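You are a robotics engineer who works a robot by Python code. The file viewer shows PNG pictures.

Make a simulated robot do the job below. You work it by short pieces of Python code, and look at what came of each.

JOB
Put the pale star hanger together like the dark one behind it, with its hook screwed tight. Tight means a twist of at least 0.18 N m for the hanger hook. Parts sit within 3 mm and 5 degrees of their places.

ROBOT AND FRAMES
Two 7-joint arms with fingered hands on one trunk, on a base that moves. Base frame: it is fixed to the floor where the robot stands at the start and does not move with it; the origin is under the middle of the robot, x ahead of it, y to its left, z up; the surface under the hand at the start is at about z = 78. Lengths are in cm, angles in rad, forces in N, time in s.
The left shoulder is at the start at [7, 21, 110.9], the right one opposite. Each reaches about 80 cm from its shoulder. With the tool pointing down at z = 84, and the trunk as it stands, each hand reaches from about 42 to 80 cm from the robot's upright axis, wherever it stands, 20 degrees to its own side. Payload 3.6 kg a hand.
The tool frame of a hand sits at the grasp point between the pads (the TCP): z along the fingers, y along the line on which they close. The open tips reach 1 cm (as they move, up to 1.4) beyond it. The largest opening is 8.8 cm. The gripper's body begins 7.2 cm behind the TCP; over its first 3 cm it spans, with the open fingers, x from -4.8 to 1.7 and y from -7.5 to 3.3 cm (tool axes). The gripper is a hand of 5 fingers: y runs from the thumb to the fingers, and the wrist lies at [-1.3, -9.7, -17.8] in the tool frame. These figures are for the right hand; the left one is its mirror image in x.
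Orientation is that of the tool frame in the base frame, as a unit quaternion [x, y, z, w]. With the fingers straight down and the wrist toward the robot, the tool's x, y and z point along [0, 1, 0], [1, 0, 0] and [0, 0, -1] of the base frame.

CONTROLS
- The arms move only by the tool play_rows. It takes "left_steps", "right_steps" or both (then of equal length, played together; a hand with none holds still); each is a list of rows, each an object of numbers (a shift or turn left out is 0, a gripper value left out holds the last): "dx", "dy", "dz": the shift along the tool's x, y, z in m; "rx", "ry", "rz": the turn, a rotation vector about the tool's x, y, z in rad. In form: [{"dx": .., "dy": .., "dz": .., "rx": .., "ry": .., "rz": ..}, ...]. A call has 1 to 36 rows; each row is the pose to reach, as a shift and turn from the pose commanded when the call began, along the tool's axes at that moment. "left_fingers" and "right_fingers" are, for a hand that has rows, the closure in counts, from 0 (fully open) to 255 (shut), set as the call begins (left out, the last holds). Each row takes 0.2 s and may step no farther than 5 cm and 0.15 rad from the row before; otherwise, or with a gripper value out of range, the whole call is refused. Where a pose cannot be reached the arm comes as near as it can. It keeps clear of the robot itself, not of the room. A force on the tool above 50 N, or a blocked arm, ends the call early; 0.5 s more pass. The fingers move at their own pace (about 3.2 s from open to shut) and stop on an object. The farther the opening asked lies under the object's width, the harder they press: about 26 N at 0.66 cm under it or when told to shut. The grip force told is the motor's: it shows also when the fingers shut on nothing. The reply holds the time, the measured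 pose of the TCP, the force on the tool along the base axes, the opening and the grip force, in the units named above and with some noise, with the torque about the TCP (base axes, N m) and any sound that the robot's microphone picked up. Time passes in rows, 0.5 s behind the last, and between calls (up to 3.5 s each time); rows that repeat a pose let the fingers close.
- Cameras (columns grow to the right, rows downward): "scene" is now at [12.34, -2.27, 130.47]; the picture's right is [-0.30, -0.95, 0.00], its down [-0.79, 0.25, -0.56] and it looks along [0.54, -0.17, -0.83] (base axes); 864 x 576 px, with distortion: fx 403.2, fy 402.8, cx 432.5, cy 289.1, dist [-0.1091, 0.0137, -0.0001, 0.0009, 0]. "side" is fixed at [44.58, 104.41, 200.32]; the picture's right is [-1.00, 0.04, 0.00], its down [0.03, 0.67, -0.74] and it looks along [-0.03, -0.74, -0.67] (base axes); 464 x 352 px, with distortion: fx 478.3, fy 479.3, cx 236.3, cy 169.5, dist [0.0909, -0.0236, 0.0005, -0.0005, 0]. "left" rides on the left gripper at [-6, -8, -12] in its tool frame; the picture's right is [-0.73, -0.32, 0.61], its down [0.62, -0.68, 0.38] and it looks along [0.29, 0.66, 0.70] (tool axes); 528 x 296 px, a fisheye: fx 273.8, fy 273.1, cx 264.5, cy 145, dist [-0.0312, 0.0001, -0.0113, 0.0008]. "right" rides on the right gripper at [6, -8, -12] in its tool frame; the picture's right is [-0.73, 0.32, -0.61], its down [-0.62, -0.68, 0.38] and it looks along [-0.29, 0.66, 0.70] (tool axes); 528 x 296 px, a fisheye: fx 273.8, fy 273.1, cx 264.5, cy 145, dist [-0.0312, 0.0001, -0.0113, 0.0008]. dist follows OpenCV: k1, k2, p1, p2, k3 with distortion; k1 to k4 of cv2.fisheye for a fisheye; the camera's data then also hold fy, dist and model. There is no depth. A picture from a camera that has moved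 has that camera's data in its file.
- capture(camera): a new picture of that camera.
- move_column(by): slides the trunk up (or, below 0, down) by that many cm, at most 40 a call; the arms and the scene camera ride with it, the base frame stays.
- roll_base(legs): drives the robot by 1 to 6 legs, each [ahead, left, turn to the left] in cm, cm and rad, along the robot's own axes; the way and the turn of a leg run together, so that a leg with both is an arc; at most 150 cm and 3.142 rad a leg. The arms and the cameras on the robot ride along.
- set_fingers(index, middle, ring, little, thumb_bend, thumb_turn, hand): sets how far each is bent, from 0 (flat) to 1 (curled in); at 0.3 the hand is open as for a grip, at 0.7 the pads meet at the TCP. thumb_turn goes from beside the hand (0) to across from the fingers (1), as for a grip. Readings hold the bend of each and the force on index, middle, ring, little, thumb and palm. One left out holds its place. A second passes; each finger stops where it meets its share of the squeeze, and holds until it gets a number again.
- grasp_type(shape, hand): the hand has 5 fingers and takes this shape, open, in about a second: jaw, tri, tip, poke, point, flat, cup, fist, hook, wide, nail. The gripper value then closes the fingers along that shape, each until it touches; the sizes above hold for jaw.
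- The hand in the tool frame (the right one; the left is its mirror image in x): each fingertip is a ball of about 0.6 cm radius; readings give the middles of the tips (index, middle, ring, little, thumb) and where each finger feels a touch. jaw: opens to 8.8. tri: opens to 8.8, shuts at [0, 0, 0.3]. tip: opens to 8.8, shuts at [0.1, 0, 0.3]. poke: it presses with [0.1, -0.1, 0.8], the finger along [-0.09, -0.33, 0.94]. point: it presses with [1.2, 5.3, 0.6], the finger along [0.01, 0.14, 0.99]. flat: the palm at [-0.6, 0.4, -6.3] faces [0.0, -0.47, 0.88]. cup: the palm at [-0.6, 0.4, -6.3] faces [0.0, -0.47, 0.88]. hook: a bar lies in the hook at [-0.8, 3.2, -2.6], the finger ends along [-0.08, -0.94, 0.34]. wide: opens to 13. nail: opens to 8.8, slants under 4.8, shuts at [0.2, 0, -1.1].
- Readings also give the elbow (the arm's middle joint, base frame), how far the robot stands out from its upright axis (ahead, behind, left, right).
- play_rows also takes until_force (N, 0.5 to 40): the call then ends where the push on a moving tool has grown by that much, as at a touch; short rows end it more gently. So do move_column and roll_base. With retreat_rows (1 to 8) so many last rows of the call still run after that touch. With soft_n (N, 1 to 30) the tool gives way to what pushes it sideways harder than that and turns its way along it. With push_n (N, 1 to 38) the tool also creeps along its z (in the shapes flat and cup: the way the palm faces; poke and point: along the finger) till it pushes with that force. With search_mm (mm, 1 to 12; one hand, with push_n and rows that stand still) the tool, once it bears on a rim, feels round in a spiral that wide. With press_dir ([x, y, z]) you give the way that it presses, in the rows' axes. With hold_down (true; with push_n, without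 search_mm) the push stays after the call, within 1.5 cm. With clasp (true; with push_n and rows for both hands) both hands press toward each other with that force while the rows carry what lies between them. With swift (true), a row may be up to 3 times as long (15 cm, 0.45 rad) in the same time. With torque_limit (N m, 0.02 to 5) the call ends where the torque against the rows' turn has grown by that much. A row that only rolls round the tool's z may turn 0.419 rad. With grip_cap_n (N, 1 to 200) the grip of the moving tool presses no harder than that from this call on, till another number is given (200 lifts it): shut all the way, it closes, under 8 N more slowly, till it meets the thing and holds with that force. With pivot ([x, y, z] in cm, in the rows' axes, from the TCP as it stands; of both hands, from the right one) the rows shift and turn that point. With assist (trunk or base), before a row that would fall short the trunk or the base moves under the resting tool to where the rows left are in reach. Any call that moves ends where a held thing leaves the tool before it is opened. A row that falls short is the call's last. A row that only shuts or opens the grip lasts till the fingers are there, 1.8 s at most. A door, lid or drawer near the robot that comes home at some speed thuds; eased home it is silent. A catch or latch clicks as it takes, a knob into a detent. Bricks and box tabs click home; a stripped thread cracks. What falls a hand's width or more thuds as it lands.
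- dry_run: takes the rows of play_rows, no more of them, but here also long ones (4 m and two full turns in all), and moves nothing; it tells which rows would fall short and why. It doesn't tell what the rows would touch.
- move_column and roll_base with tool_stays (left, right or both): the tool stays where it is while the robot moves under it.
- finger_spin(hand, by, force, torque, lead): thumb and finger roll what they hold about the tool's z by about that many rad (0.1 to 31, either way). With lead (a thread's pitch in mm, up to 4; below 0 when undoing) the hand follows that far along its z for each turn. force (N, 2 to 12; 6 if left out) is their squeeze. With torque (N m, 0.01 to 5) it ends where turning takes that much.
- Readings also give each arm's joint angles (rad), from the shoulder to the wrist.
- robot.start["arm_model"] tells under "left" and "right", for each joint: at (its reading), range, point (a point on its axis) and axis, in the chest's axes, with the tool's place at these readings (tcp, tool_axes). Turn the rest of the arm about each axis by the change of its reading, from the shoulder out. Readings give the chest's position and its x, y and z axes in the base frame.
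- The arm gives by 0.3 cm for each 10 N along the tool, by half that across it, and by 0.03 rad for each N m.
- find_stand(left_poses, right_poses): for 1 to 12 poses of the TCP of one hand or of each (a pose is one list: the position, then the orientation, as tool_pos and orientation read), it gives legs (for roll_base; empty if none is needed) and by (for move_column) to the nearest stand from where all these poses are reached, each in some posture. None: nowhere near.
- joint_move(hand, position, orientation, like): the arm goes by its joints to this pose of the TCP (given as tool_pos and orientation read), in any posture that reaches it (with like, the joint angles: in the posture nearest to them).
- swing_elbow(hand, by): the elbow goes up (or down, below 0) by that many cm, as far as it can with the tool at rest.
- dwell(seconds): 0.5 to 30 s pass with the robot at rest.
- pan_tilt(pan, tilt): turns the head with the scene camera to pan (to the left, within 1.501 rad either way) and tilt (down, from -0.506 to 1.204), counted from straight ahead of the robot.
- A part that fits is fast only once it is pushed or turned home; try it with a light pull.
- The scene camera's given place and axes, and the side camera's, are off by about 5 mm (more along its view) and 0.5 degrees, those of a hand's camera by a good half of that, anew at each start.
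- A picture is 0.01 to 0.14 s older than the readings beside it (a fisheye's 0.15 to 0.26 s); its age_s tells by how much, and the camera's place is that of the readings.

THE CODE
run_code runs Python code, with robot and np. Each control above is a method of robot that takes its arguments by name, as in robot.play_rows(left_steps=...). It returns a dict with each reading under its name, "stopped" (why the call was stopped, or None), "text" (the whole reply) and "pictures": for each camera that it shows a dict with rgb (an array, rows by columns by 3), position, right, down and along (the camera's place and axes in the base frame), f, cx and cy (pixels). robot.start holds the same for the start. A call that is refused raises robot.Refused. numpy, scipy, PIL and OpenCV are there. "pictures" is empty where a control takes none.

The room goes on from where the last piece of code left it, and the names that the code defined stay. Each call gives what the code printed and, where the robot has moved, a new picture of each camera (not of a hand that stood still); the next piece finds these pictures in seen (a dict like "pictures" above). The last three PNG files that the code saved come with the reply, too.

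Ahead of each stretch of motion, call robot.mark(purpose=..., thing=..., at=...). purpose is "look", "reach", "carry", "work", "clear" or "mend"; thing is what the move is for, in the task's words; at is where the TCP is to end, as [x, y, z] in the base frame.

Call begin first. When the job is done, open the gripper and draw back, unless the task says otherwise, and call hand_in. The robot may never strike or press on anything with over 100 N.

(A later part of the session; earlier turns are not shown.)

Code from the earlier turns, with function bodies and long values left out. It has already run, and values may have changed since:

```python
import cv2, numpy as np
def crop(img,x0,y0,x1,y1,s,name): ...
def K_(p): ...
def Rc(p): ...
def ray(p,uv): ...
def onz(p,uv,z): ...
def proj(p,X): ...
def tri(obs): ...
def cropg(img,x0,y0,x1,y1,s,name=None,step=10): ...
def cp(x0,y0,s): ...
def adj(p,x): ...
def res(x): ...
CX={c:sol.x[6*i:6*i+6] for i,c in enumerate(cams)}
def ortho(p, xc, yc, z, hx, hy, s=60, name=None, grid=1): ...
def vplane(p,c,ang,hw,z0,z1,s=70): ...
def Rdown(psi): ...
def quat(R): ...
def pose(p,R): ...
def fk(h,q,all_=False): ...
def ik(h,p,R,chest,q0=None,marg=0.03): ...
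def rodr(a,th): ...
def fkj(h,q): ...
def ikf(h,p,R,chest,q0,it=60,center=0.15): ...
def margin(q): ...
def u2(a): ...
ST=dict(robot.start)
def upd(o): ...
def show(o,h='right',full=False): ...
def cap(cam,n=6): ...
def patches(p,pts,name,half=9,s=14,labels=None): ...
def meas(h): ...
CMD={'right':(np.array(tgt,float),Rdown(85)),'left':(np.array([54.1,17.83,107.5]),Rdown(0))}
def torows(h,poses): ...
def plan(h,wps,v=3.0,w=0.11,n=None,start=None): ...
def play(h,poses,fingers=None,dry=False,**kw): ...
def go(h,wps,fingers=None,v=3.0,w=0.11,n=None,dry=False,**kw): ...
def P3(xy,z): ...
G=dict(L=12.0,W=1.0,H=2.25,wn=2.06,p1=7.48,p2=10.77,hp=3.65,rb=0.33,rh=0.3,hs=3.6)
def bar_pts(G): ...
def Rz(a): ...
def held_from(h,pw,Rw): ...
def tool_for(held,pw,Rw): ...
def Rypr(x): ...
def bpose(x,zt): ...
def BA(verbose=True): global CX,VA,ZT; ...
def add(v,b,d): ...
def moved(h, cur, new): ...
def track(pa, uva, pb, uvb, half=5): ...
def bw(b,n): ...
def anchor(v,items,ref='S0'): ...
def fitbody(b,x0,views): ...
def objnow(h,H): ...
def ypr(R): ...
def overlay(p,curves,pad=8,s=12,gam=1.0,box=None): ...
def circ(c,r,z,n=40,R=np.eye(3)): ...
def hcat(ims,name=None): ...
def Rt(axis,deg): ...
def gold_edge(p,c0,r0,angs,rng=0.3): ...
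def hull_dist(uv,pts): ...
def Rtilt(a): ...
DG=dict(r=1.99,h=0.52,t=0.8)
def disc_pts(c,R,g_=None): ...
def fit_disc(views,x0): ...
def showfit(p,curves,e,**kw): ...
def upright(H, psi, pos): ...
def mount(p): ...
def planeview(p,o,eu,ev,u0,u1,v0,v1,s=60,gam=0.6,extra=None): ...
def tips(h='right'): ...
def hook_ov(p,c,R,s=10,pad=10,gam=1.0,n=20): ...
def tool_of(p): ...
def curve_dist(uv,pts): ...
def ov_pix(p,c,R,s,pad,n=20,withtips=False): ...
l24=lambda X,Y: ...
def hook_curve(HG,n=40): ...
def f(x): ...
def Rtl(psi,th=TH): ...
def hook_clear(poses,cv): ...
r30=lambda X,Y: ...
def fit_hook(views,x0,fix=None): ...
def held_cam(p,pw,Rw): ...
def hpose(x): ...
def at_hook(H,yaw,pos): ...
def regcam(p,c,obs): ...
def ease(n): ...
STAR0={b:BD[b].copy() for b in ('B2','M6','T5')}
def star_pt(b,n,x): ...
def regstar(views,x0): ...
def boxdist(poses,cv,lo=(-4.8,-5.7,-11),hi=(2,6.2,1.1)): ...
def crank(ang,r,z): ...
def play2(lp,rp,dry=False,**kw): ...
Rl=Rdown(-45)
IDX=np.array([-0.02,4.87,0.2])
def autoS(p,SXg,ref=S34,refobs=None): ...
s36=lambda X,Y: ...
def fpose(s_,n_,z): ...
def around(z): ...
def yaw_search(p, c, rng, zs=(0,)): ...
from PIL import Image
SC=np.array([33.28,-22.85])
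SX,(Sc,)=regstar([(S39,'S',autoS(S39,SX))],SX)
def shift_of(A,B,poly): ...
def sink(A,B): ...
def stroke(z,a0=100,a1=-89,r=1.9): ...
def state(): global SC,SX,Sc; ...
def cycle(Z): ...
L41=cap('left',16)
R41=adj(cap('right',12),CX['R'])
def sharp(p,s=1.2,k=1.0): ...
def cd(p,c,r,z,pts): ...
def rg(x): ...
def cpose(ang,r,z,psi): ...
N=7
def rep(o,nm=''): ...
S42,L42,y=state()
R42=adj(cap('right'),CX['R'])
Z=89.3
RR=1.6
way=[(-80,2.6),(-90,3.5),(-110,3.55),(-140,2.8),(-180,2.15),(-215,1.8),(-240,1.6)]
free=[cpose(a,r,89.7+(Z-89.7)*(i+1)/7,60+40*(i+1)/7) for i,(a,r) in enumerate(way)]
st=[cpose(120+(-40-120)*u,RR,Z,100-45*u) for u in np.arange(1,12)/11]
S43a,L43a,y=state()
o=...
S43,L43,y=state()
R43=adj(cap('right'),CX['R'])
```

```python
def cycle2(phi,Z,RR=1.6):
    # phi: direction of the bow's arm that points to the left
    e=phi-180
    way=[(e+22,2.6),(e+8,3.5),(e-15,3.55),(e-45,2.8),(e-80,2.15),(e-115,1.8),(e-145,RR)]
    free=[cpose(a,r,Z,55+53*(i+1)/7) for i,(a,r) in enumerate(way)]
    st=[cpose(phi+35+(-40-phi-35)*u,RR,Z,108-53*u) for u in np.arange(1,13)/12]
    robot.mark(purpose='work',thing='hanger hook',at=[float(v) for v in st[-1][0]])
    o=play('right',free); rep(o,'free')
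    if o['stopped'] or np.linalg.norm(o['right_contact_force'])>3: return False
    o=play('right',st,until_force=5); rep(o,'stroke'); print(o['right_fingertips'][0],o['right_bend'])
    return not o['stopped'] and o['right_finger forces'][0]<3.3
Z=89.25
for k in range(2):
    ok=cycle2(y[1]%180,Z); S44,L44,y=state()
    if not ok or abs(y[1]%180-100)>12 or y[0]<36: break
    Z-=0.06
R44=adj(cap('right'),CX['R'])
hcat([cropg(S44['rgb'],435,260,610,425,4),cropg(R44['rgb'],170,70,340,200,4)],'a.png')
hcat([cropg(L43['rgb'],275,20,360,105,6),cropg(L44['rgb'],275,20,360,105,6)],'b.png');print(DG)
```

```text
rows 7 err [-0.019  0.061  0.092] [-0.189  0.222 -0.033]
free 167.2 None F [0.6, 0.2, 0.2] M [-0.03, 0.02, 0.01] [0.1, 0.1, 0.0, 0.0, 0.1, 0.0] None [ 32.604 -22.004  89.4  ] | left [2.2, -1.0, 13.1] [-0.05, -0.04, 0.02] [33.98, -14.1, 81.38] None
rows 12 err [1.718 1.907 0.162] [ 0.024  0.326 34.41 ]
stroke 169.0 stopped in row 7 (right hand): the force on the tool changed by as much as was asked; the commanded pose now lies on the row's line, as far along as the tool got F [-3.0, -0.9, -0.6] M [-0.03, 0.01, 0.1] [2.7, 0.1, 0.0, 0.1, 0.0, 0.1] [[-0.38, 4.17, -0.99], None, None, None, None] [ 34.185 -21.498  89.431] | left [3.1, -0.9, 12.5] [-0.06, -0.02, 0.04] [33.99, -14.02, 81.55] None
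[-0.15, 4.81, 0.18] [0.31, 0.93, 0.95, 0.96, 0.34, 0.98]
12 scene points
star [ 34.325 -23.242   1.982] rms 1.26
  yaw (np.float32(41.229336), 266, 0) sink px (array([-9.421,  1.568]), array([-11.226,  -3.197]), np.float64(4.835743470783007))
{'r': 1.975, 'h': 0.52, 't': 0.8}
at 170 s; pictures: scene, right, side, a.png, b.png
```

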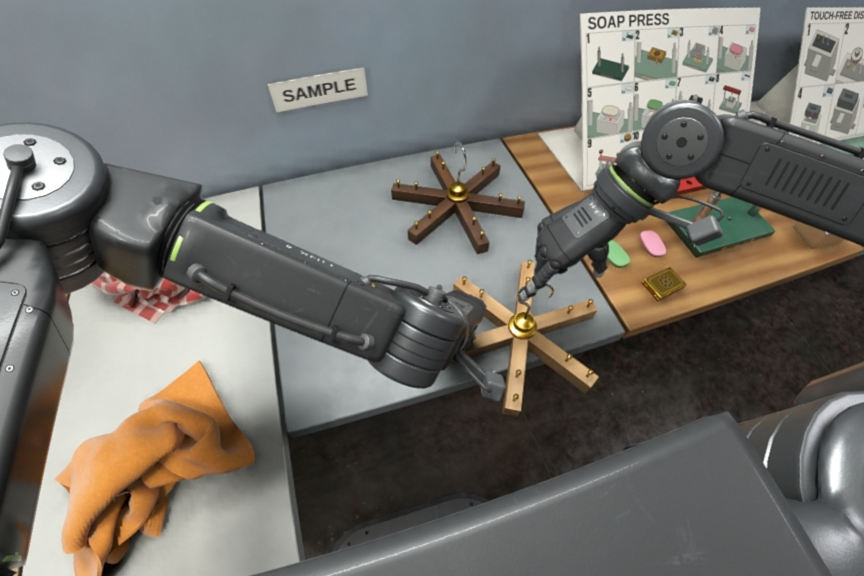

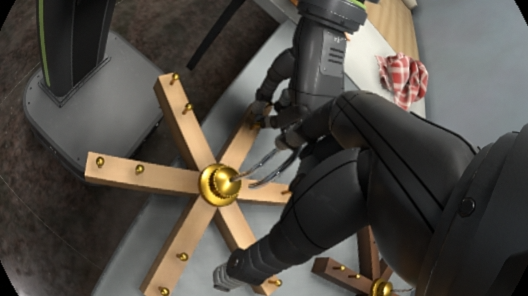

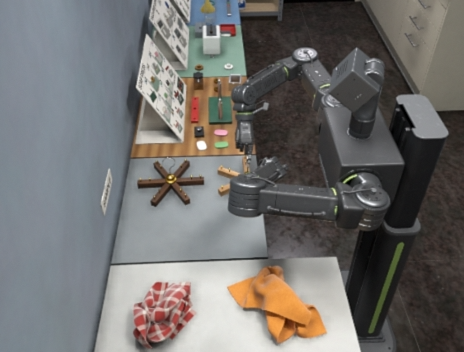

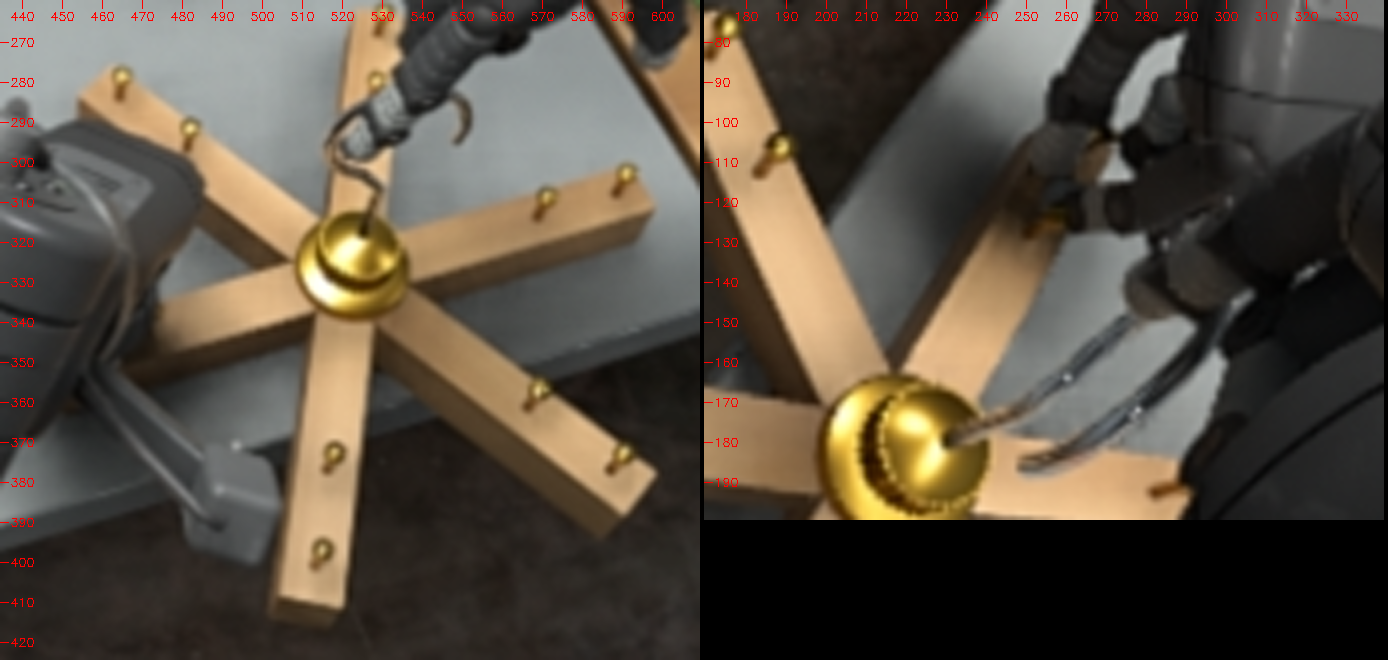

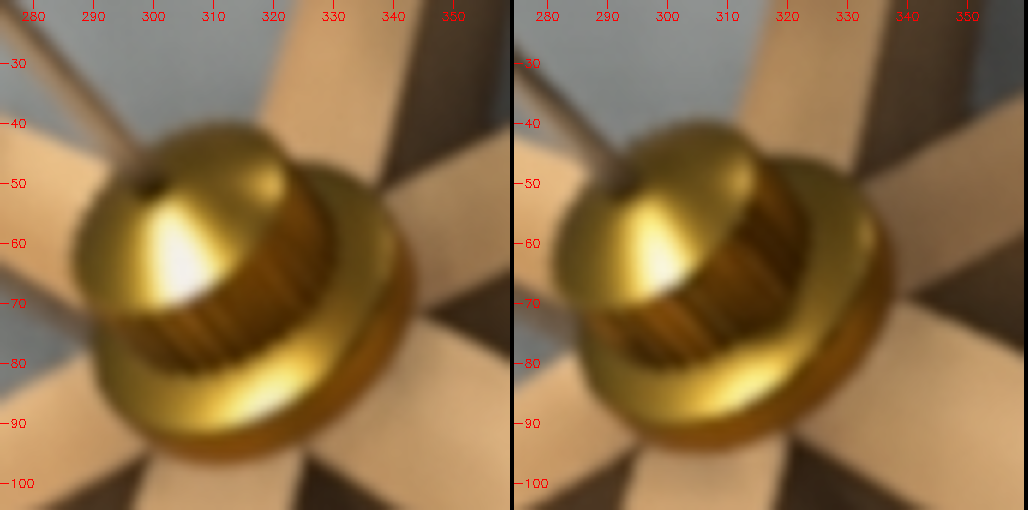

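```python
print(ST['text'])
pF=P3(SC+[0.03,0.08],89.45)
p0,R0=CMD['right']; print(p0,np.degrees(np.arctan2(R0[1,1],R0[0,1])))
N=12; fk_=[]
for i in range(1,N+1):
    u=min(i/6,1); v=min(i/9,1); v=0.5*v+0.5*(3*v*v-2*v**3)
    R=Rdown(89.4+(126-89.4)*u)@Rt('x',6*(1-v))
    tip0=p0+R0@IDX; tip1=pF+Rdown(126)@np.array([0,1.8,0.25])
    w=min(i/3,1); tip=tip0+(tip1-tip0)*w
    fk_.append((tip-R@np.array([0,4.87+(1.8-4.87)*v,0.2+0.05*v]),R))
turn=[(pF,Rdown(a)) for a in np.arange(118,40,-8)]
play('right',fk_+turn,dry=True)
tl,Rl_=meas('left')
lp=np.array([[x,y_,z] for x in (-2,0,2,4.8) for y_ in (-4.6,0,3.6) for z in (-4,-6,-8,-11)])@Rl_.T+tl
print(boxdist(fk_+turn,lp,lo=(-4.8,-5.7,-11),hi=(2,4.6,1.1)))
for p,R in fk_: print(p,p+R@IDX)
```

```text
time: 169.0
left_tool_pos: [33.99, -14.02, 81.55]
left_orientation: [0.923, 0.385, 0.0, 0.002]
left_contact_force: [3.1, -0.9, 12.5]
left_still pressing with: 14
left_moment: [-0.06, -0.02, 0.04]
left_width: 0.33
left_gripper_force: 0.0
left_shape: tip
left_bend: [0.66, 0.93, 0.95, 0.96, 0.69, 1.0]
left_finger forces: [7.6, 0.1, 0.0, 0.1, 6.9, 0.1]
left_fingertips: [[-0.05, 0.89, 0.5], [0.69, -0.19, -3.91], [2.06, -0.59, -4.75], [3.11, -0.63, -5.15], [0.01, -0.83, 0.18]]
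left_touch: [[-0.26, 1.1, 0.85], -, -, -, [-0.14, -1.02, 1.02]]
left_joint angles: [1.689, -0.01, -2.032, 2.058, 0.712, -1.037, 1.656]
left_elbow: [37.49, 18.04, 112.4]
right_tool_pos: [33.99, -26.26, 90.12]
right_orientation: [0.005, 0.999, -0.053, -0.003]
right_contact_force: [-3.0, -0.9, -0.6]
right_moment: [-0.03, 0.01, 0.1]
right_width: 8.08
right_gripper_force: 0.2
right_shape: tip
right_bend: [0.31, 0.93, 0.95, 0.96, 0.34, 0.98]
right_finger forces: [2.7, 0.1, 0.0, 0.1, 0.0, 0.1]
right_fingertips: [[-0.15, 4.81, 0.18], [-0.76, -0.32, -4.0], [-2.06, -0.57, -4.73], [-3.11, -0.67, -5.19], [0.01, -4.97, 0.08]]
right_touch: [[-0.38, 4.17, -0.99], -, -, -, -]
right_joint angles: [1.681, 1.51, -1.73, 2.253, 1.963, -1.176, -0.909]
right_elbow: [11.68, -51.2, 110.29]
right joints allow a turn about the tool's z of: [0.698, -1.222]
trunk travel left (down, up): [-63.8, 30.2]
robot x, y, heading: [0.26, 0.06, 0.001]
stands out: [44.4, 26.7, 27.2, 58.2]
chest position: [0.13, -0.28, 110.12]
chest axes: [[1.0, -0.0001, -0.0013], [0.0001, 1.0, 0.0014], [0.0013, -0.0014, 1.0]]
head pan, tilt: [-0.307, 0.97]
stopped in row 7 (right hand): the force on the tool changed by as much as was asked; the commanded pose now lies on the row's line, as far along as the tool got
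[ 33.99 -26.26  90.12] 89.44316650296385
every row is in reach
right fingertips at the last pose, as now bent (base frame): [[38.0, -19.7, 89.3], [34.8, -24.0, 93.5], [35.6, -25.1, 94.2], [36.2, -25.9, 94.7], [31.0, -26.8, 89.4]]
[3.2 2.7 2.1 1.5 0.7 0.  0.  0.  0.  0.  0.  0.  0.  0.  0.3 0.6 0.7 0.7
 0.6 0.4 0.4 1.1]
[ 34.244 -26.112  89.99 ] [ 33.801 -21.304  89.319]
[ 34.415 -25.83   89.851] [ 33.462 -21.09   89.231]
[ 34.493 -25.453  89.706] [ 33.04  -20.834  89.148]
[ 34.721 -24.934  89.633] [ 32.782 -20.488  89.143]
[ 34.847 -24.4    89.569] [ 32.443 -20.181  89.15 ]
[ 34.885 -23.891  89.519] [ 32.043 -19.946  89.168]
[ 34.667 -23.59   89.484] [ 31.823 -19.642  89.195]
[ 34.485 -23.341  89.462] [ 31.64  -19.39   89.225]
[ 34.355 -23.162  89.45 ] [ 31.509 -19.21   89.25 ]
[ 34.355 -23.162  89.45 ] [ 31.509 -19.21   89.25 ]
[ 34.355 -23.162  89.45 ] [ 31.509 -19.21   89.25 ]
[ 34.355 -23.162  89.45 ] [ 31.509 -19.21   89.25 ]
at 170 s; pictures: scene, side
```

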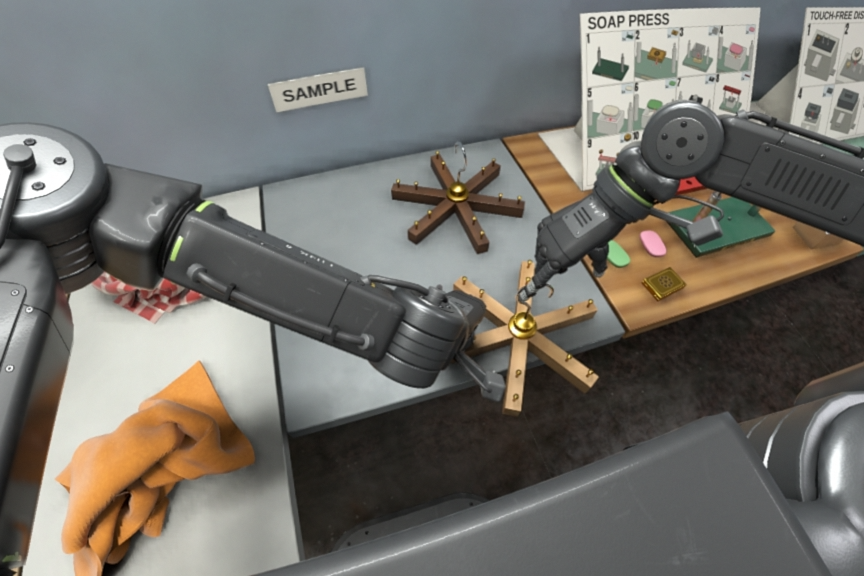

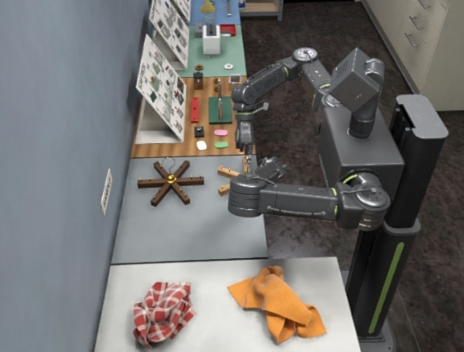

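```python
robot.mark(purpose='reach',thing='hanger hook',at=[float(v) for v in pF])
o=play('right',fk_[:11],fingers=188,until_force=9,grip_cap_n=26); rep(o,'fork'); show(o); print(tips()[[0,4]])
S45,L45,y=state()
R45=adj(cap('right',10),CX['R'])
hcat([cropg(S45['rgb'],435,240,610,425,4),hook_ov(R45,P3(SX,81.05),Rz(266),s=6)],'a.png')
Image.fromarray(L45['rgb']).resize((1056,592)).save('b.png')
```

```text
rows 11 err [-0.065 -0.138  0.15 ] [-0.327 -0.106  0.   ]
fork 172.7 None F [-0.6, -0.8, 0.7] M [-0.02, -0.03, -0.02] [0.0, 0.0, 0.0, 0.0, 0.1, 0.1] None [ 33.191 -21.975  89.26 ] | left [-0.8, 1.7, 13.2] [-0.08, -0.01, -0.01] [33.85, -13.8, 81.39] None
t 172.7 stopped: None
  tool_pos [34.29, -23.3, 89.6]
  orientation [-0.309, 0.951, -0.003, 0.0]
  contact_force [-0.6, -0.8, 0.7]
  moment [-0.02, -0.03, -0.02]
  width 2.08
  gripper_force 0.0
  bend [0.6, 0.93, 0.95, 0.96, 0.61, 1.0]
  finger forces [0.0, 0.0, 0.0, 0.0, 0.1, 0.1]
  fingertips [[0.11, 1.72, 0.33], [-0.73, -0.29, -3.94], [-2.06, -0.57, -4.73], [-3.11, -0.67, -5.19], [-0.02, -1.83, 0.33]]
  joint angles [1.676, 1.262, -1.766, 2.086, 2.19, -1.377, -1.473]
  chest [0.11, -0.14, 109.68]
  * left_mean force [0.22, 2.28, 12.48]
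  * left_still pressing with 14
  * left_touch [[-0.42, 0.94, 0.83], None, None, None, [0.22, -1.16, 0.88]]
  * right_mean force [-0.34, -0.12, -0.15]
  * right joints allow a turn about the tool's z of [1.222, -1.047]
[[ 33.191 -21.975  89.26 ]
 [ 35.382 -24.771  89.28 ]]
11 scene points
star [ 34.472 -23.212   2.655] rms 1.29
  yaw (np.float32(34.408085), 258, -0.3) sink px (array([-11.593,   0.916]), array([-13.769,  -3.609]), np.float64(4.8789782014588665))
at 173 s; pictures: scene, right, left, side, a.png, b.png
```

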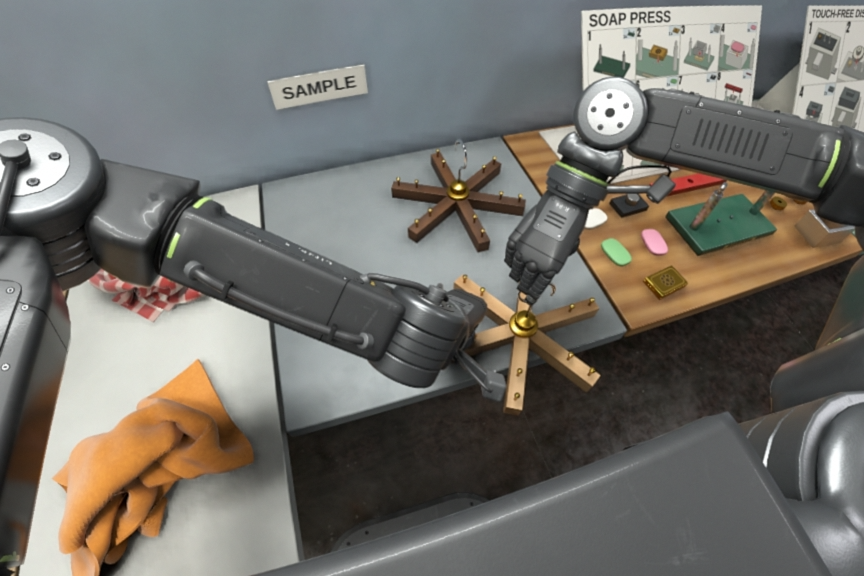

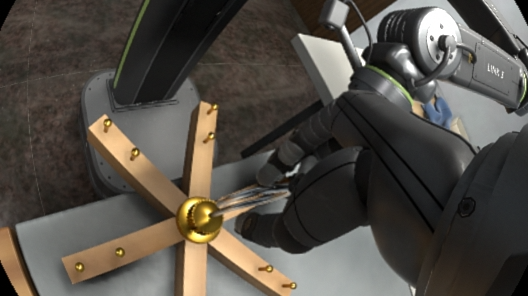

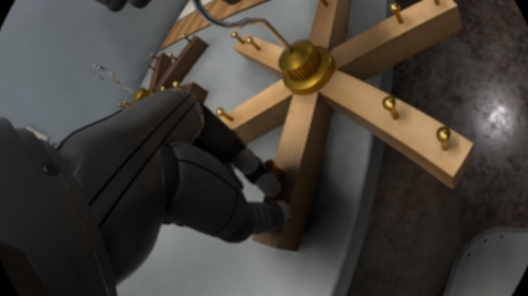

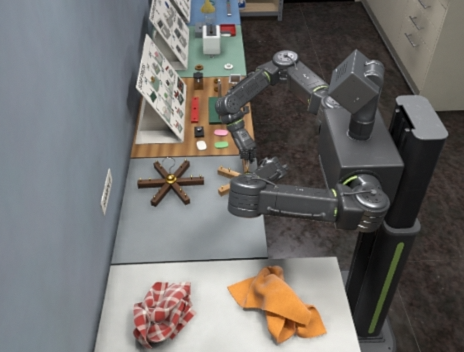

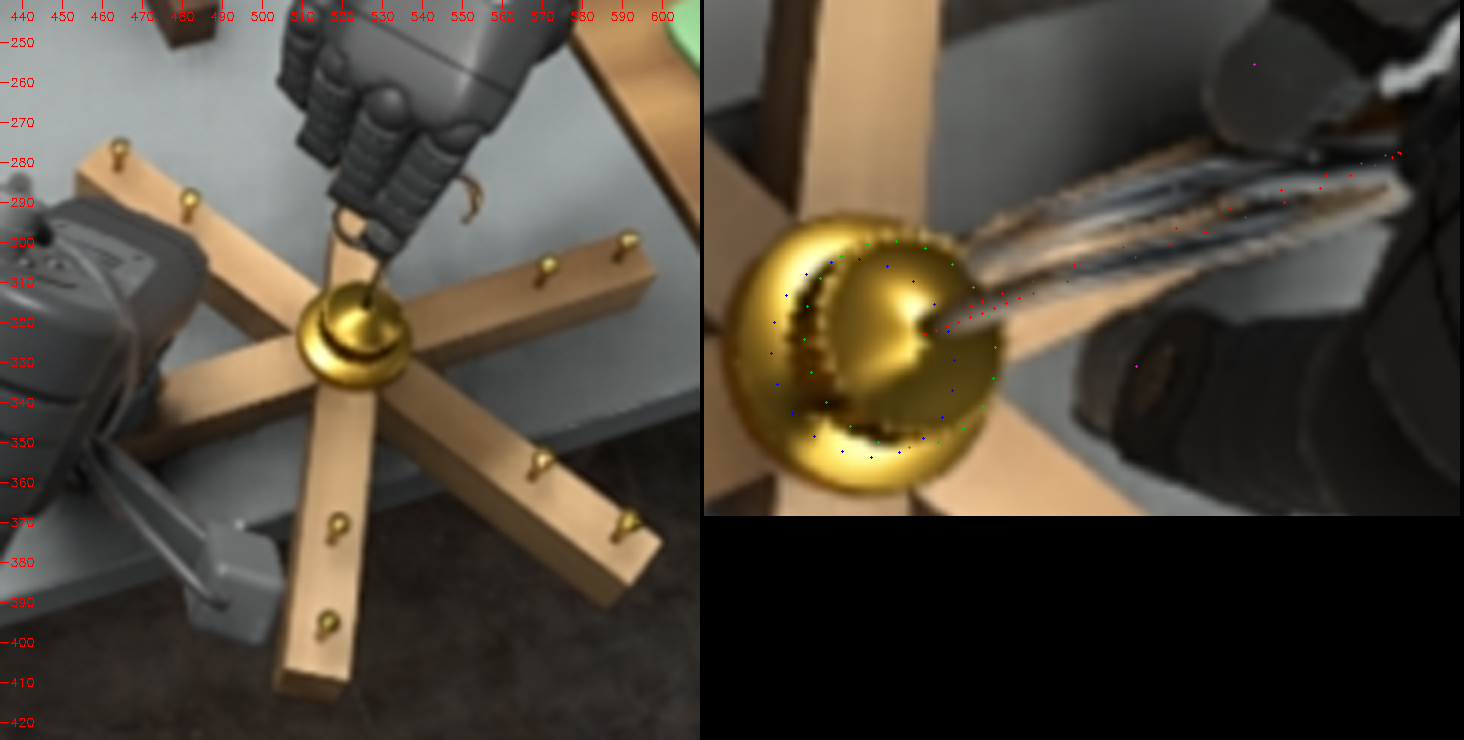

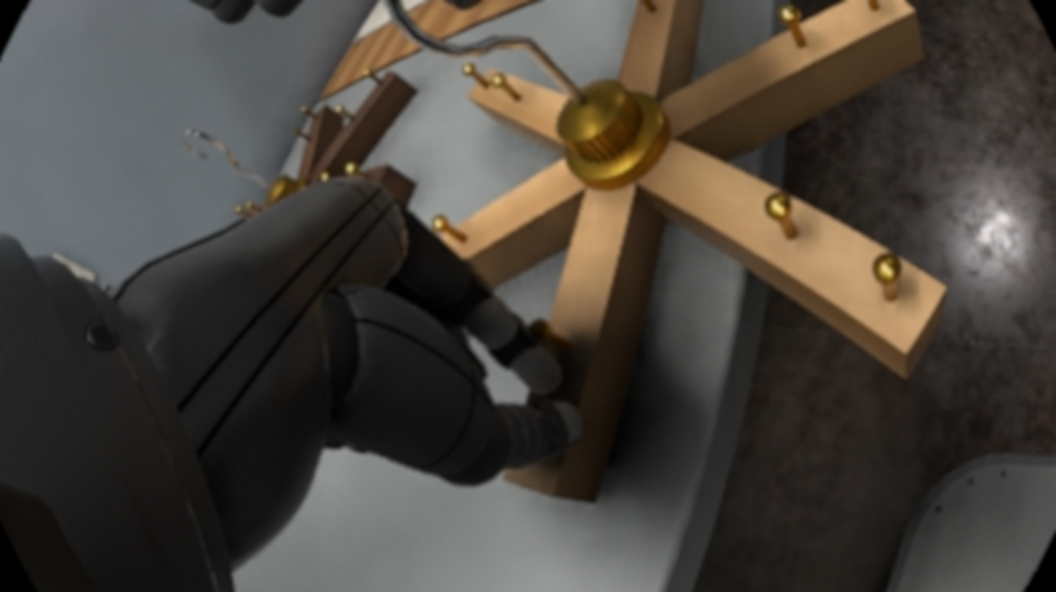

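```python
a=cropg(255*(R45['f32']/255)**0.7,170,160,310,255,7,None,10)
b=cropg(255*(L45['f32']/255)**0.5,230,140,330,260,6,None,10)
hcat([a,b],'a.png'); print(tool_of(R45), tips('left')[[0,4]])
print(proj(R45,P3(SX,81.05+1.75)))
```

```text
(array([ 34.389, -23.35 ,  89.249]), array([[-0.81 , -0.587, -0.   ],
       [-0.587,  0.81 , -0.009],
       [ 0.005, -0.007, -1.   ]])) [[ 34.319 -14.366  81.043]
 [ 33.219 -13.032  81.246]]
[[208.601 216.642]]
at 173 s; pictures: a.png
```

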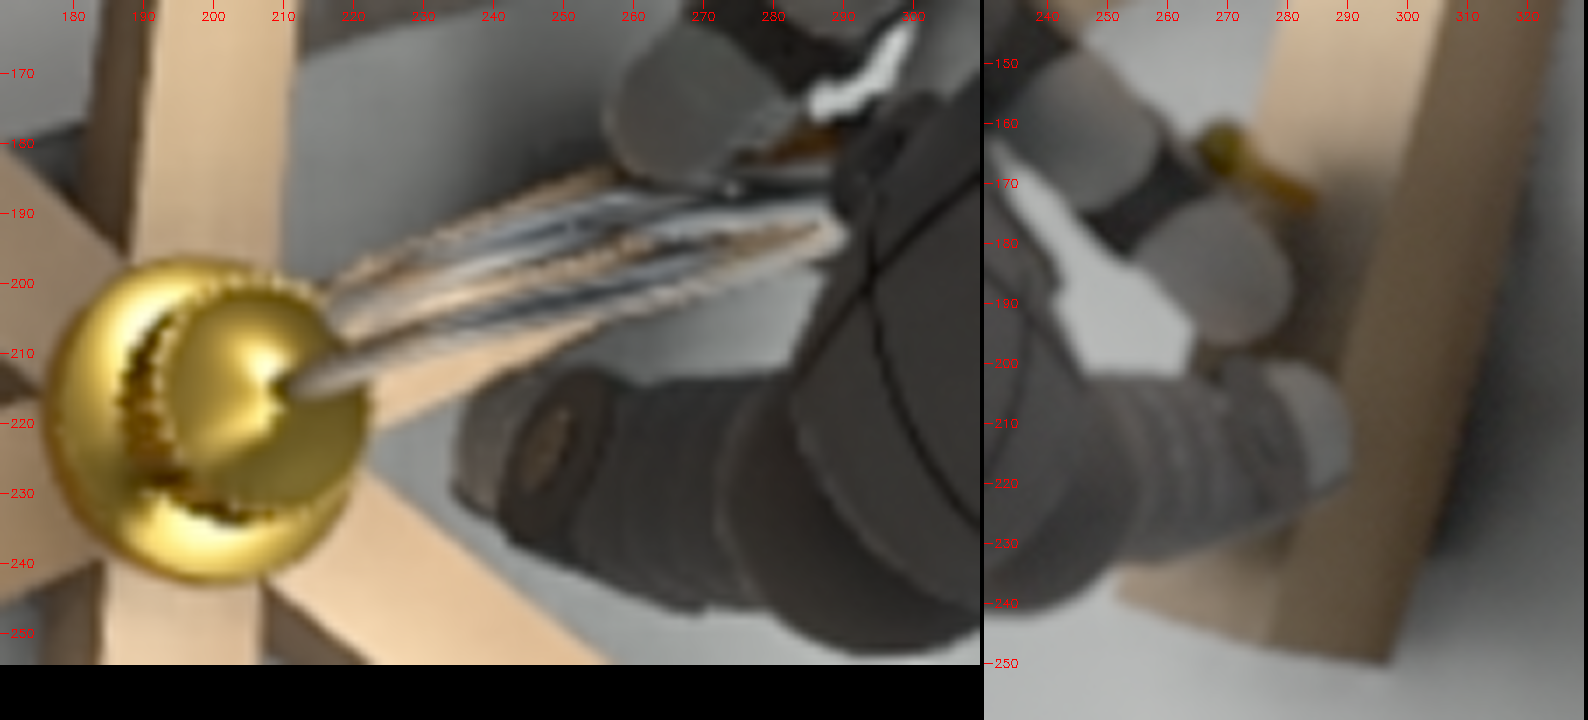

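```python
nk=onz(R45,[(209.6,214.6)],81.05+1.8); tp,TR=tool_of(R45); print(nk,nk[:2]-tp[:2])
print(CMD['left'],meas('left')[0])
```

```text
[ 34.356 -23.087  82.85 ] [-0.034  0.263]
(array([ 33.89, -14.  ,  81.42]), array([[ 0.707,  0.707,  0.   ],
       [ 0.707, -0.707,  0.   ],
       [ 0.   ,  0.   , -1.   ]])) [ 33.85 -13.8   81.39]
at 173 s; pictures: none, as the robot has not moved
```

```python
for b in STAR0:
    for n in bar_pts(G):
        X=star_pt(b,n,SX)
        if X[1]>-18 and abs(X[0]-34.2)<2: print(b,n,X)
```

```text
B2 frt [ 35.179 -11.191  80.271]
B2 frb [ 35.179 -11.191  77.922]
B2 flt [ 33.215 -11.236  80.271]
B2 flb [ 33.215 -11.236  77.922]
B2 1 [ 34.224 -12.411  81.73 ]
B2 2 [ 34.299 -15.711  81.73 ]
at 173 s; pictures: none, as the robot has not moved
```

```python
robot.mark(purpose='mend',thing='star hanger (steady it)',at=[34.25,-14.1,81.4])
c0=CMD['left'][0].copy()
o=play('left',[(c0+[0,0,0.6],Rl),(c0+[0.2,-0.06,0.85],Rl),(c0+[0.38,-0.12,0.7],Rl)]); show(o,'left')
c1=CMD['left'][0].copy()
o=play('left',[(c1,Rl)]*6,push_n=20,hold_down=True); show(o,'left'); print(tips('left')[[0,4]], o['right_contact_force'],o['right_tool_pos'])
S46,L46,y=state(); R46=adj(cap('right',10),CX['R'])
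a=cropg(255*(R46['f32']/255)**0.7,170,160,310,255,7,None,10)
b=cropg(255*(L46['f32']/255)**0.5,230,140,330,260,6,None,10)
hcat([a,b],'a.png');
```

```text
rows 3 err [-0.07  0.14 -0.48] [0.    0.    0.178]
t 173.8 stopped: None
  tool_pos [34.2, -13.98, 81.64]
  orientation [0.923, 0.384, 0.0, 0.0]
  contact_force [1.1, 0.5, -0.2]
  moment [-0.02, 0.02, 0.04]
  width 0.56
  gripper_force 0.0
  bend [0.66, 0.93, 0.95, 0.96, 0.68, 1.0]
  finger forces [0.0, 0.1, 0.0, 0.1, 0.0, 0.0]
  fingertips [[-0.12, 0.91, 0.3], [0.69, -0.19, -3.91], [2.06, -0.59, -4.75], [3.11, -0.63, -5.15], [0.09, -0.76, 0.16]]
  joint angles [1.709, -0.009, -2.021, 2.059, 0.742, -1.033, 1.644]
  chest [0.18, -0.14, 109.65]
  * left joints allow a turn about the tool's z of [1.396, -0.873]
rows 6 err [-0.18  0.04 -0.69] [-0.423 -0.175  0.284]
t 175.6 stopped: None
  tool_pos [34.09, -14.08, 81.43]
  orientation [0.923, 0.385, 0.0, 0.004]
  contact_force [1.1, 0.5, 21.0]
  moment [-0.08, 0.0, 0.03]
  width 0.15
  gripper_force 0.0
  bend [0.68, 0.93, 0.95, 0.96, 0.69, 1.0]
  finger forces [12.9, 0.0, 0.0, 0.1, 7.8, 0.0]
  fingertips [[-0.16, 0.72, 0.44], [0.69, -0.19, -3.91], [2.06, -0.59, -4.75], [3.11, -0.63, -5.15], [-0.01, -0.83, 0.2]]
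  joint angles [1.696, -0.007, -2.021, 2.051, 0.728, -1.031, 1.641]
  chest [0.1, -0.06, 109.73]
  * left_mean force [0.54, 1.03, 18.42]
  * left_still pressing with 20
  * left_touch [[-0.24, 0.92, 0.95], None, None, None, [-0.35, -1.16, 1.04]]
  * right_mean force [-0.19, 0.31, -0.07]
  * left joints allow a turn about the tool's z of [1.396, -0.873]
[[ 34.49  -14.704  80.996]
 [ 33.494 -13.505  81.224]] [-0.7, -0.4, -0.2] [34.29, -23.3, 89.57]
12 scene points
star [ 34.526 -23.274   2.631] rms 1.29
  yaw (np.float32(32.149837), 256, -0.1) sink px (array([-6.645,  1.225]), array([-8.986, -1.86 ]), np.float64(3.85724622431244))
at 176 s; pictures: scene, left, side, a.png
```

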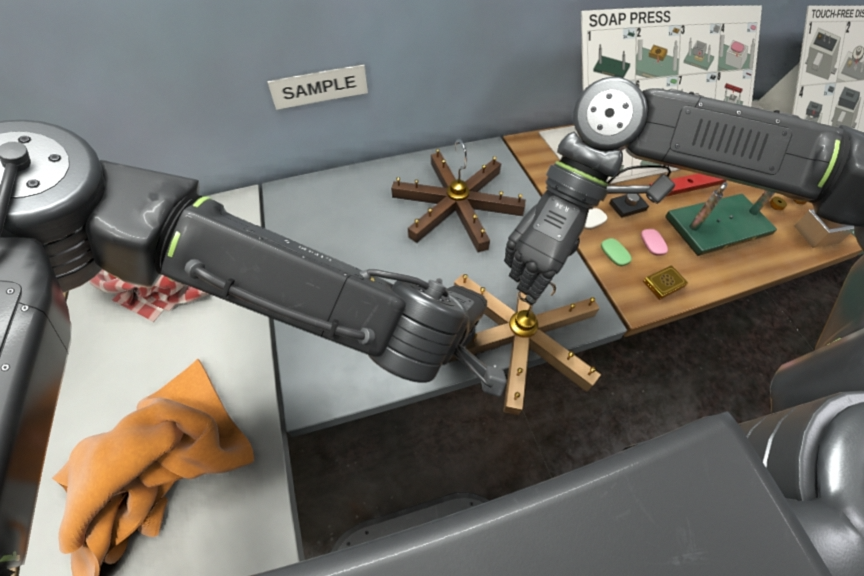

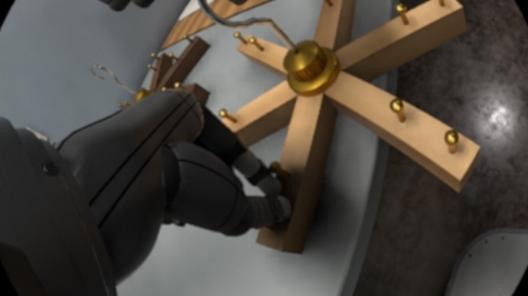

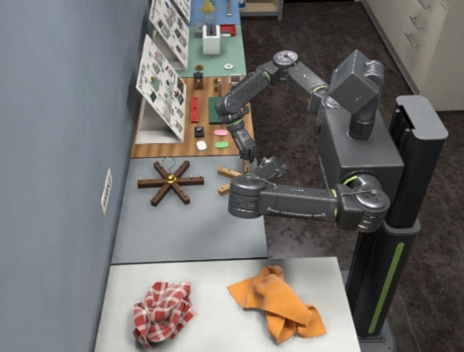

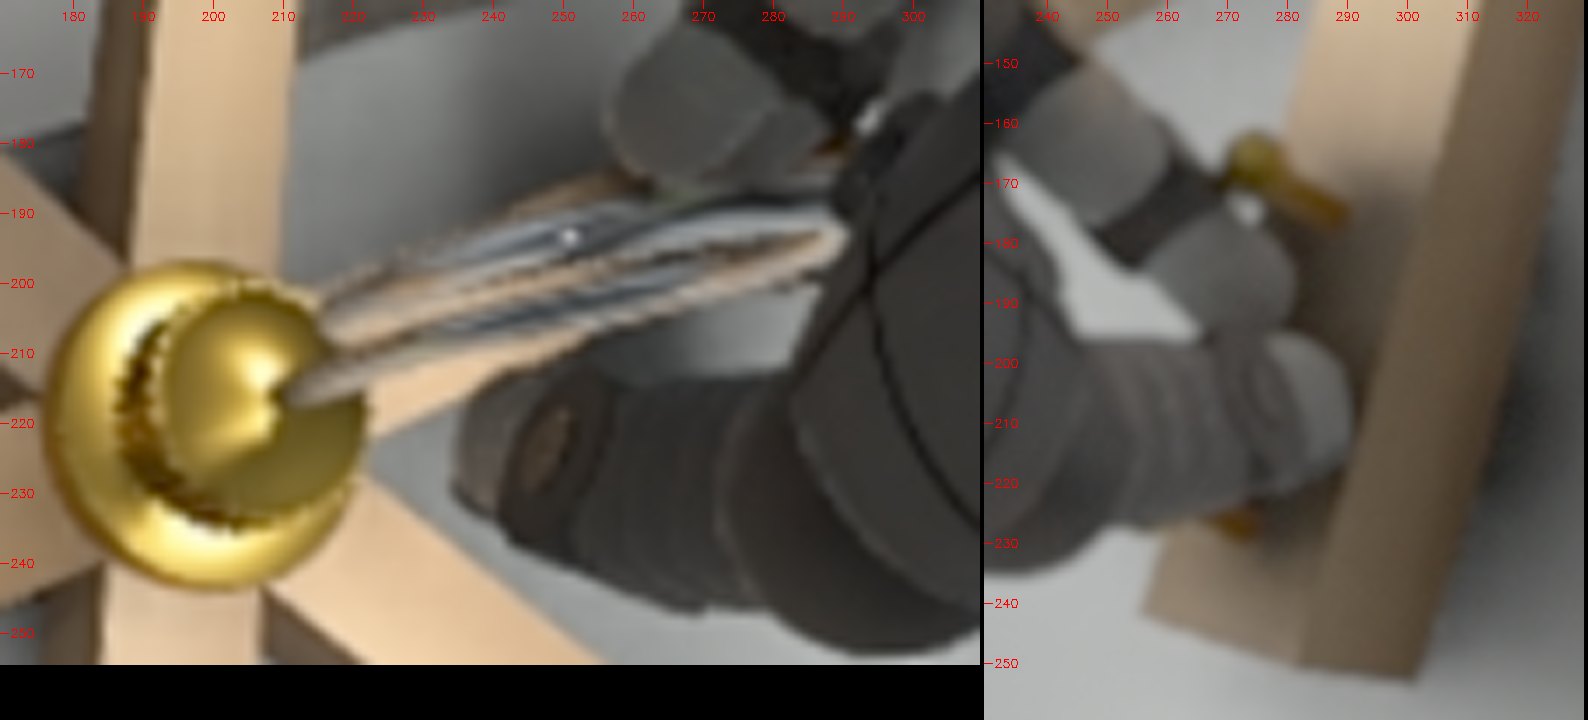

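```python
nk=onz(R46,[(209.2,215.7)],81.05+1.8); tp,TR=tool_of(R46); d=nk[:2]-tp[:2]; print(d)
pT=CMD['right'][0]+np.r_[d,-0.1]
robot.mark(purpose='work',thing='hanger hook',at=[float(v) for v in pT])
rows=[(pT,Rdown(a)) for a in [120,114]+list(np.arange(111,51,-2.5))]
o=play('right',rows,torque_limit=0.26); print(o['text'])
R_=meas('right')[1]; print('psi',np.degrees(np.arctan2(R_[1,1],R_[0,1])))
S47,L47,y=state(); R47=adj(cap('right',10),CX['R'])
hcat([cropg(S47['rgb'],435,240,610,425,4),cropg(255*(R47['f32']/255)**0.7,170,140,310,265,6)],'a.png')
hcat([cropg(L46['rgb'],185,0,360,105,4),cropg(L47['rgb'],185,0,360,105,4)],'b.png'); print(sink(L46,L47))
```

```text
[0.032 0.181]
rows 26 err [-0.037  0.     0.14 ] [ 0.    0.   -0.08]
time: 181.4
left_tool_pos: [34.13, -14.02, 81.47]
left_orientation: [0.923, 0.385, -0.001, 0.002]
left_contact_force: [-1.5, 1.3, 22.2]
left_still pressing with: 20
left_moment: [0.01, 0.07, -0.01]
left_width: 0.04
left_gripper_force: 0.1
left_shape: tip
left_bend: [0.66, 0.93, 0.95, 0.96, 0.7, 1.0]
left_finger forces: [7.2, 0.0, 0.0, 0.0, 13.5, 0.0]
left_fingertips: [[-0.06, 0.83, 0.54], [0.69, -0.19, -3.91], [2.06, -0.59, -4.75], [3.11, -0.63, -5.15], [-0.03, -0.74, 0.25]]
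left_touch: [[-0.34, 1.11, 0.97], -, -, -, [-0.2, -0.99, 1.03]]
left_joint angles: [1.696, -0.005, -2.021, 2.053, 0.735, -1.03, 1.637]
left_elbow: [37.28, 18.33, 112.29]
right_tool_pos: [34.35, -22.98, 89.49]
right_orientation: [0.314, 0.95, 0.0, 0.0]
right_contact_force: [1.7, 0.2, -0.2]
right_moment: [0.01, -0.02, -0.01]
right_width: 2.26
right_gripper_force: 0.4
right_shape: tip
right_bend: [0.61, 0.94, 0.96, 0.97, 0.59, 1.0]
right_finger forces: [0.3, 0.0, 0.0, 0.0, 1.5, 0.1]
right_fingertips: [[0.01, 1.57, 0.34], [-0.64, -0.22, -4.02], [-2.05, -0.63, -4.77], [-3.1, -0.7, -5.25], [-0.12, -1.71, 0.2]]
right_touch: [[-0.42, 1.63, 0.11], -, -, -, [0.37, -1.88, -0.49]]
right_joint angles: [1.613, 1.609, -1.719, 2.477, 1.536, -0.864, -0.084]
right_elbow: [8.68, -51.86, 109.58]
right joints allow a turn about the tool's z of: [0.0, -2.269]
trunk travel left (down, up): [-63.3, 30.7]
robot x, y, heading: [0.26, 0.06, 0.001]
stands out: [44.3, 26.7, 27.2, 58.5]
chest position: [-0.05, -0.03, 109.69]
chest axes: [[1.0, 0.0, -0.0003], [0.0, 1.0, 0.0008], [0.0003, -0.0008, 1.0]]
head pan, tilt: [-0.307, 0.97]
psi 53.41984019190866
11 scene points
star [ 34.502 -23.307   2.485] rms 1.18
  yaw (np.float32(43.239994), 216, -0.1) sink px (array([-7.374,  1.541]), array([-10.194,  -2.088]), np.float64(4.578981977120029))
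(array([-0.385,  0.55 ]), array([-0.951, -0.121]), np.float64(0.8751825956440293))
at 181 s; pictures: scene, right, side, a.png, b.png
```

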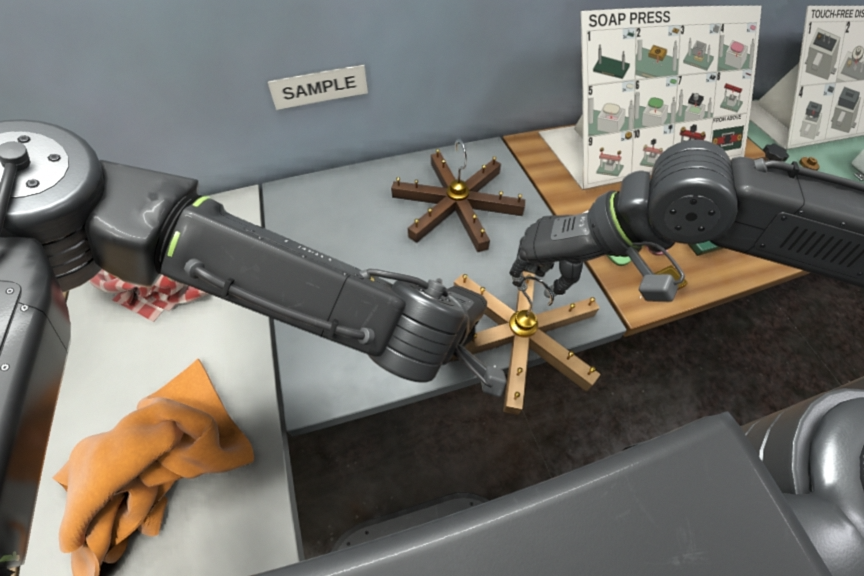

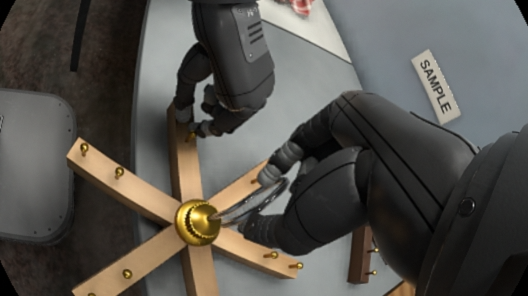

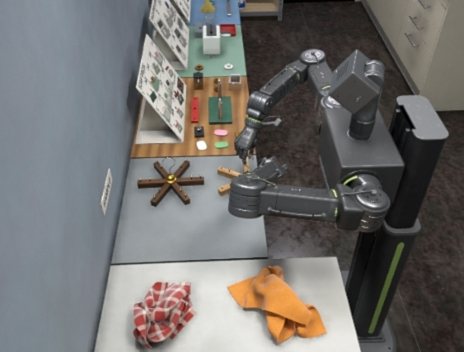

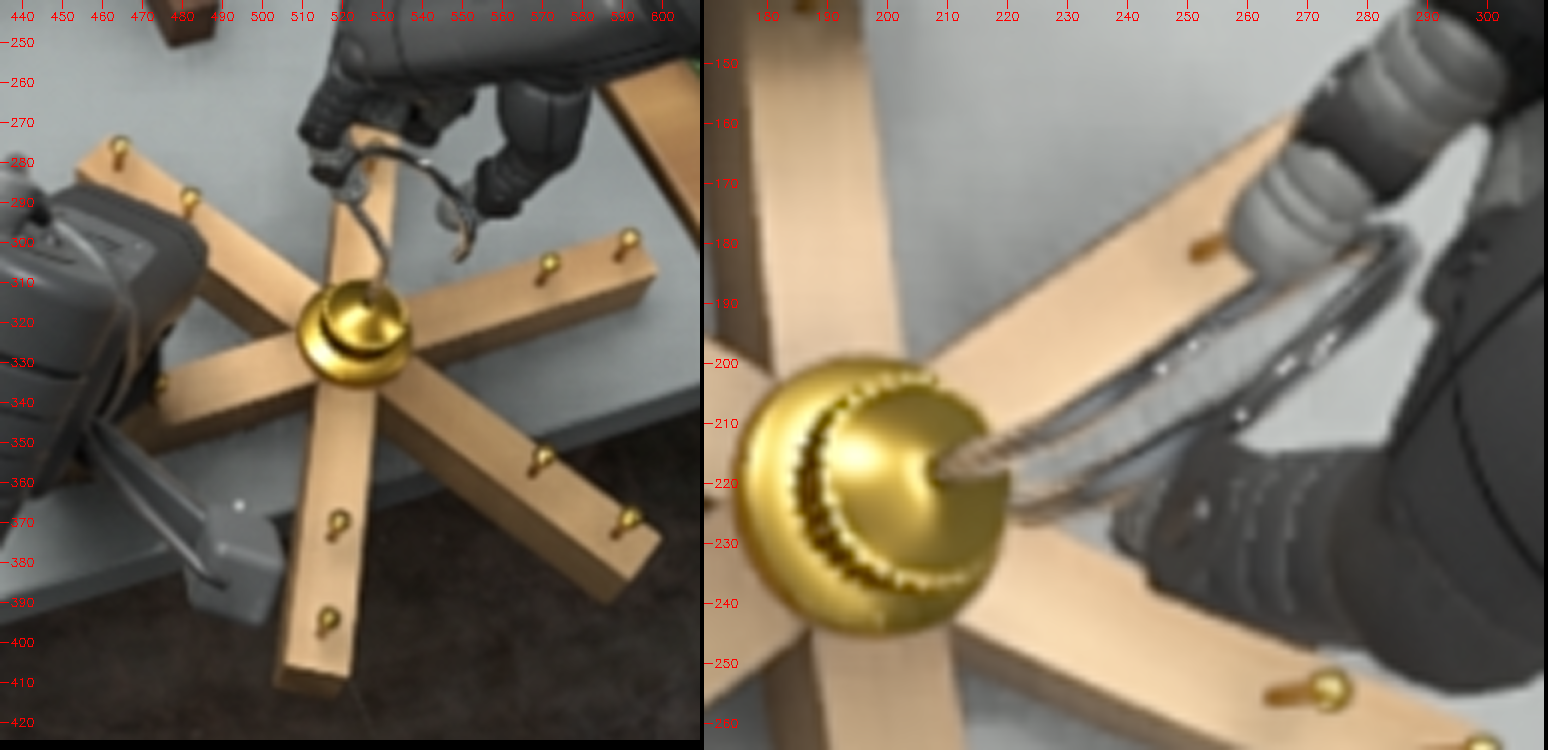

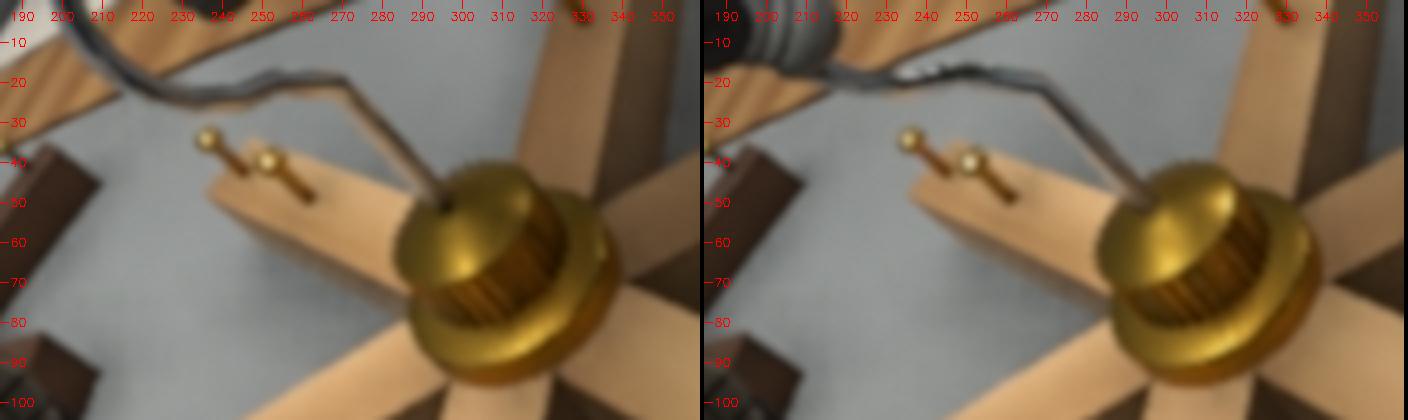

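```python
L47=cap('left',20)
cropg(255*(sharp(L47)/255)**0.6,270,28,350,104,13,'a.png',5)
am=robot.start['arm_model']['right']; print(am if not isinstance(am,dict) else {k:v for k,v in am.items()})
```

```text
{'at': [1.62717, 1.18717, -1.32628, 2.08689, -1.91114, 1.41162, -2.24188], 'range': [[-1.15192, 2.96706], [-0.40143, 2.56563], [-2.56563, 2.56563], [0.03491, 2.51327], [-2.86234, 2.86234], [-1.41372, 1.41372], [-3.00197, 3.00197]], 'point': [[6.71, -14.2, 0.04], [6.71, -20.99, 0.04], [10.15, -29.52, 0.25], [20.75, -48.38, 1.58], [28.41, -43.0, 4.35], [39.98, -27.68, 9.2], [43.31, -27.68, 4.83]], 'axis': [[0.0, -1.0, 0.0003], [0.0589, -0.0003, -0.9983], [0.3737, -0.9273, 0.0224], [-0.2813, -0.0903, 0.9554], [0.5844, 0.7735, 0.2452], [-0.6236, 0.6214, -0.4742], [0.6053, 0.0, -0.796]], 'slides': [False, False, False, False, False, False, False], 'tcp': [49.74, -26.42, -8.54], 'tool_axes': [[-0.0004, 1.0, -0.0003], [1.0, 0.0004, 0.0043], [0.0043, -0.0003, -1.0]]}
at 181 s; pictures: a.png
```

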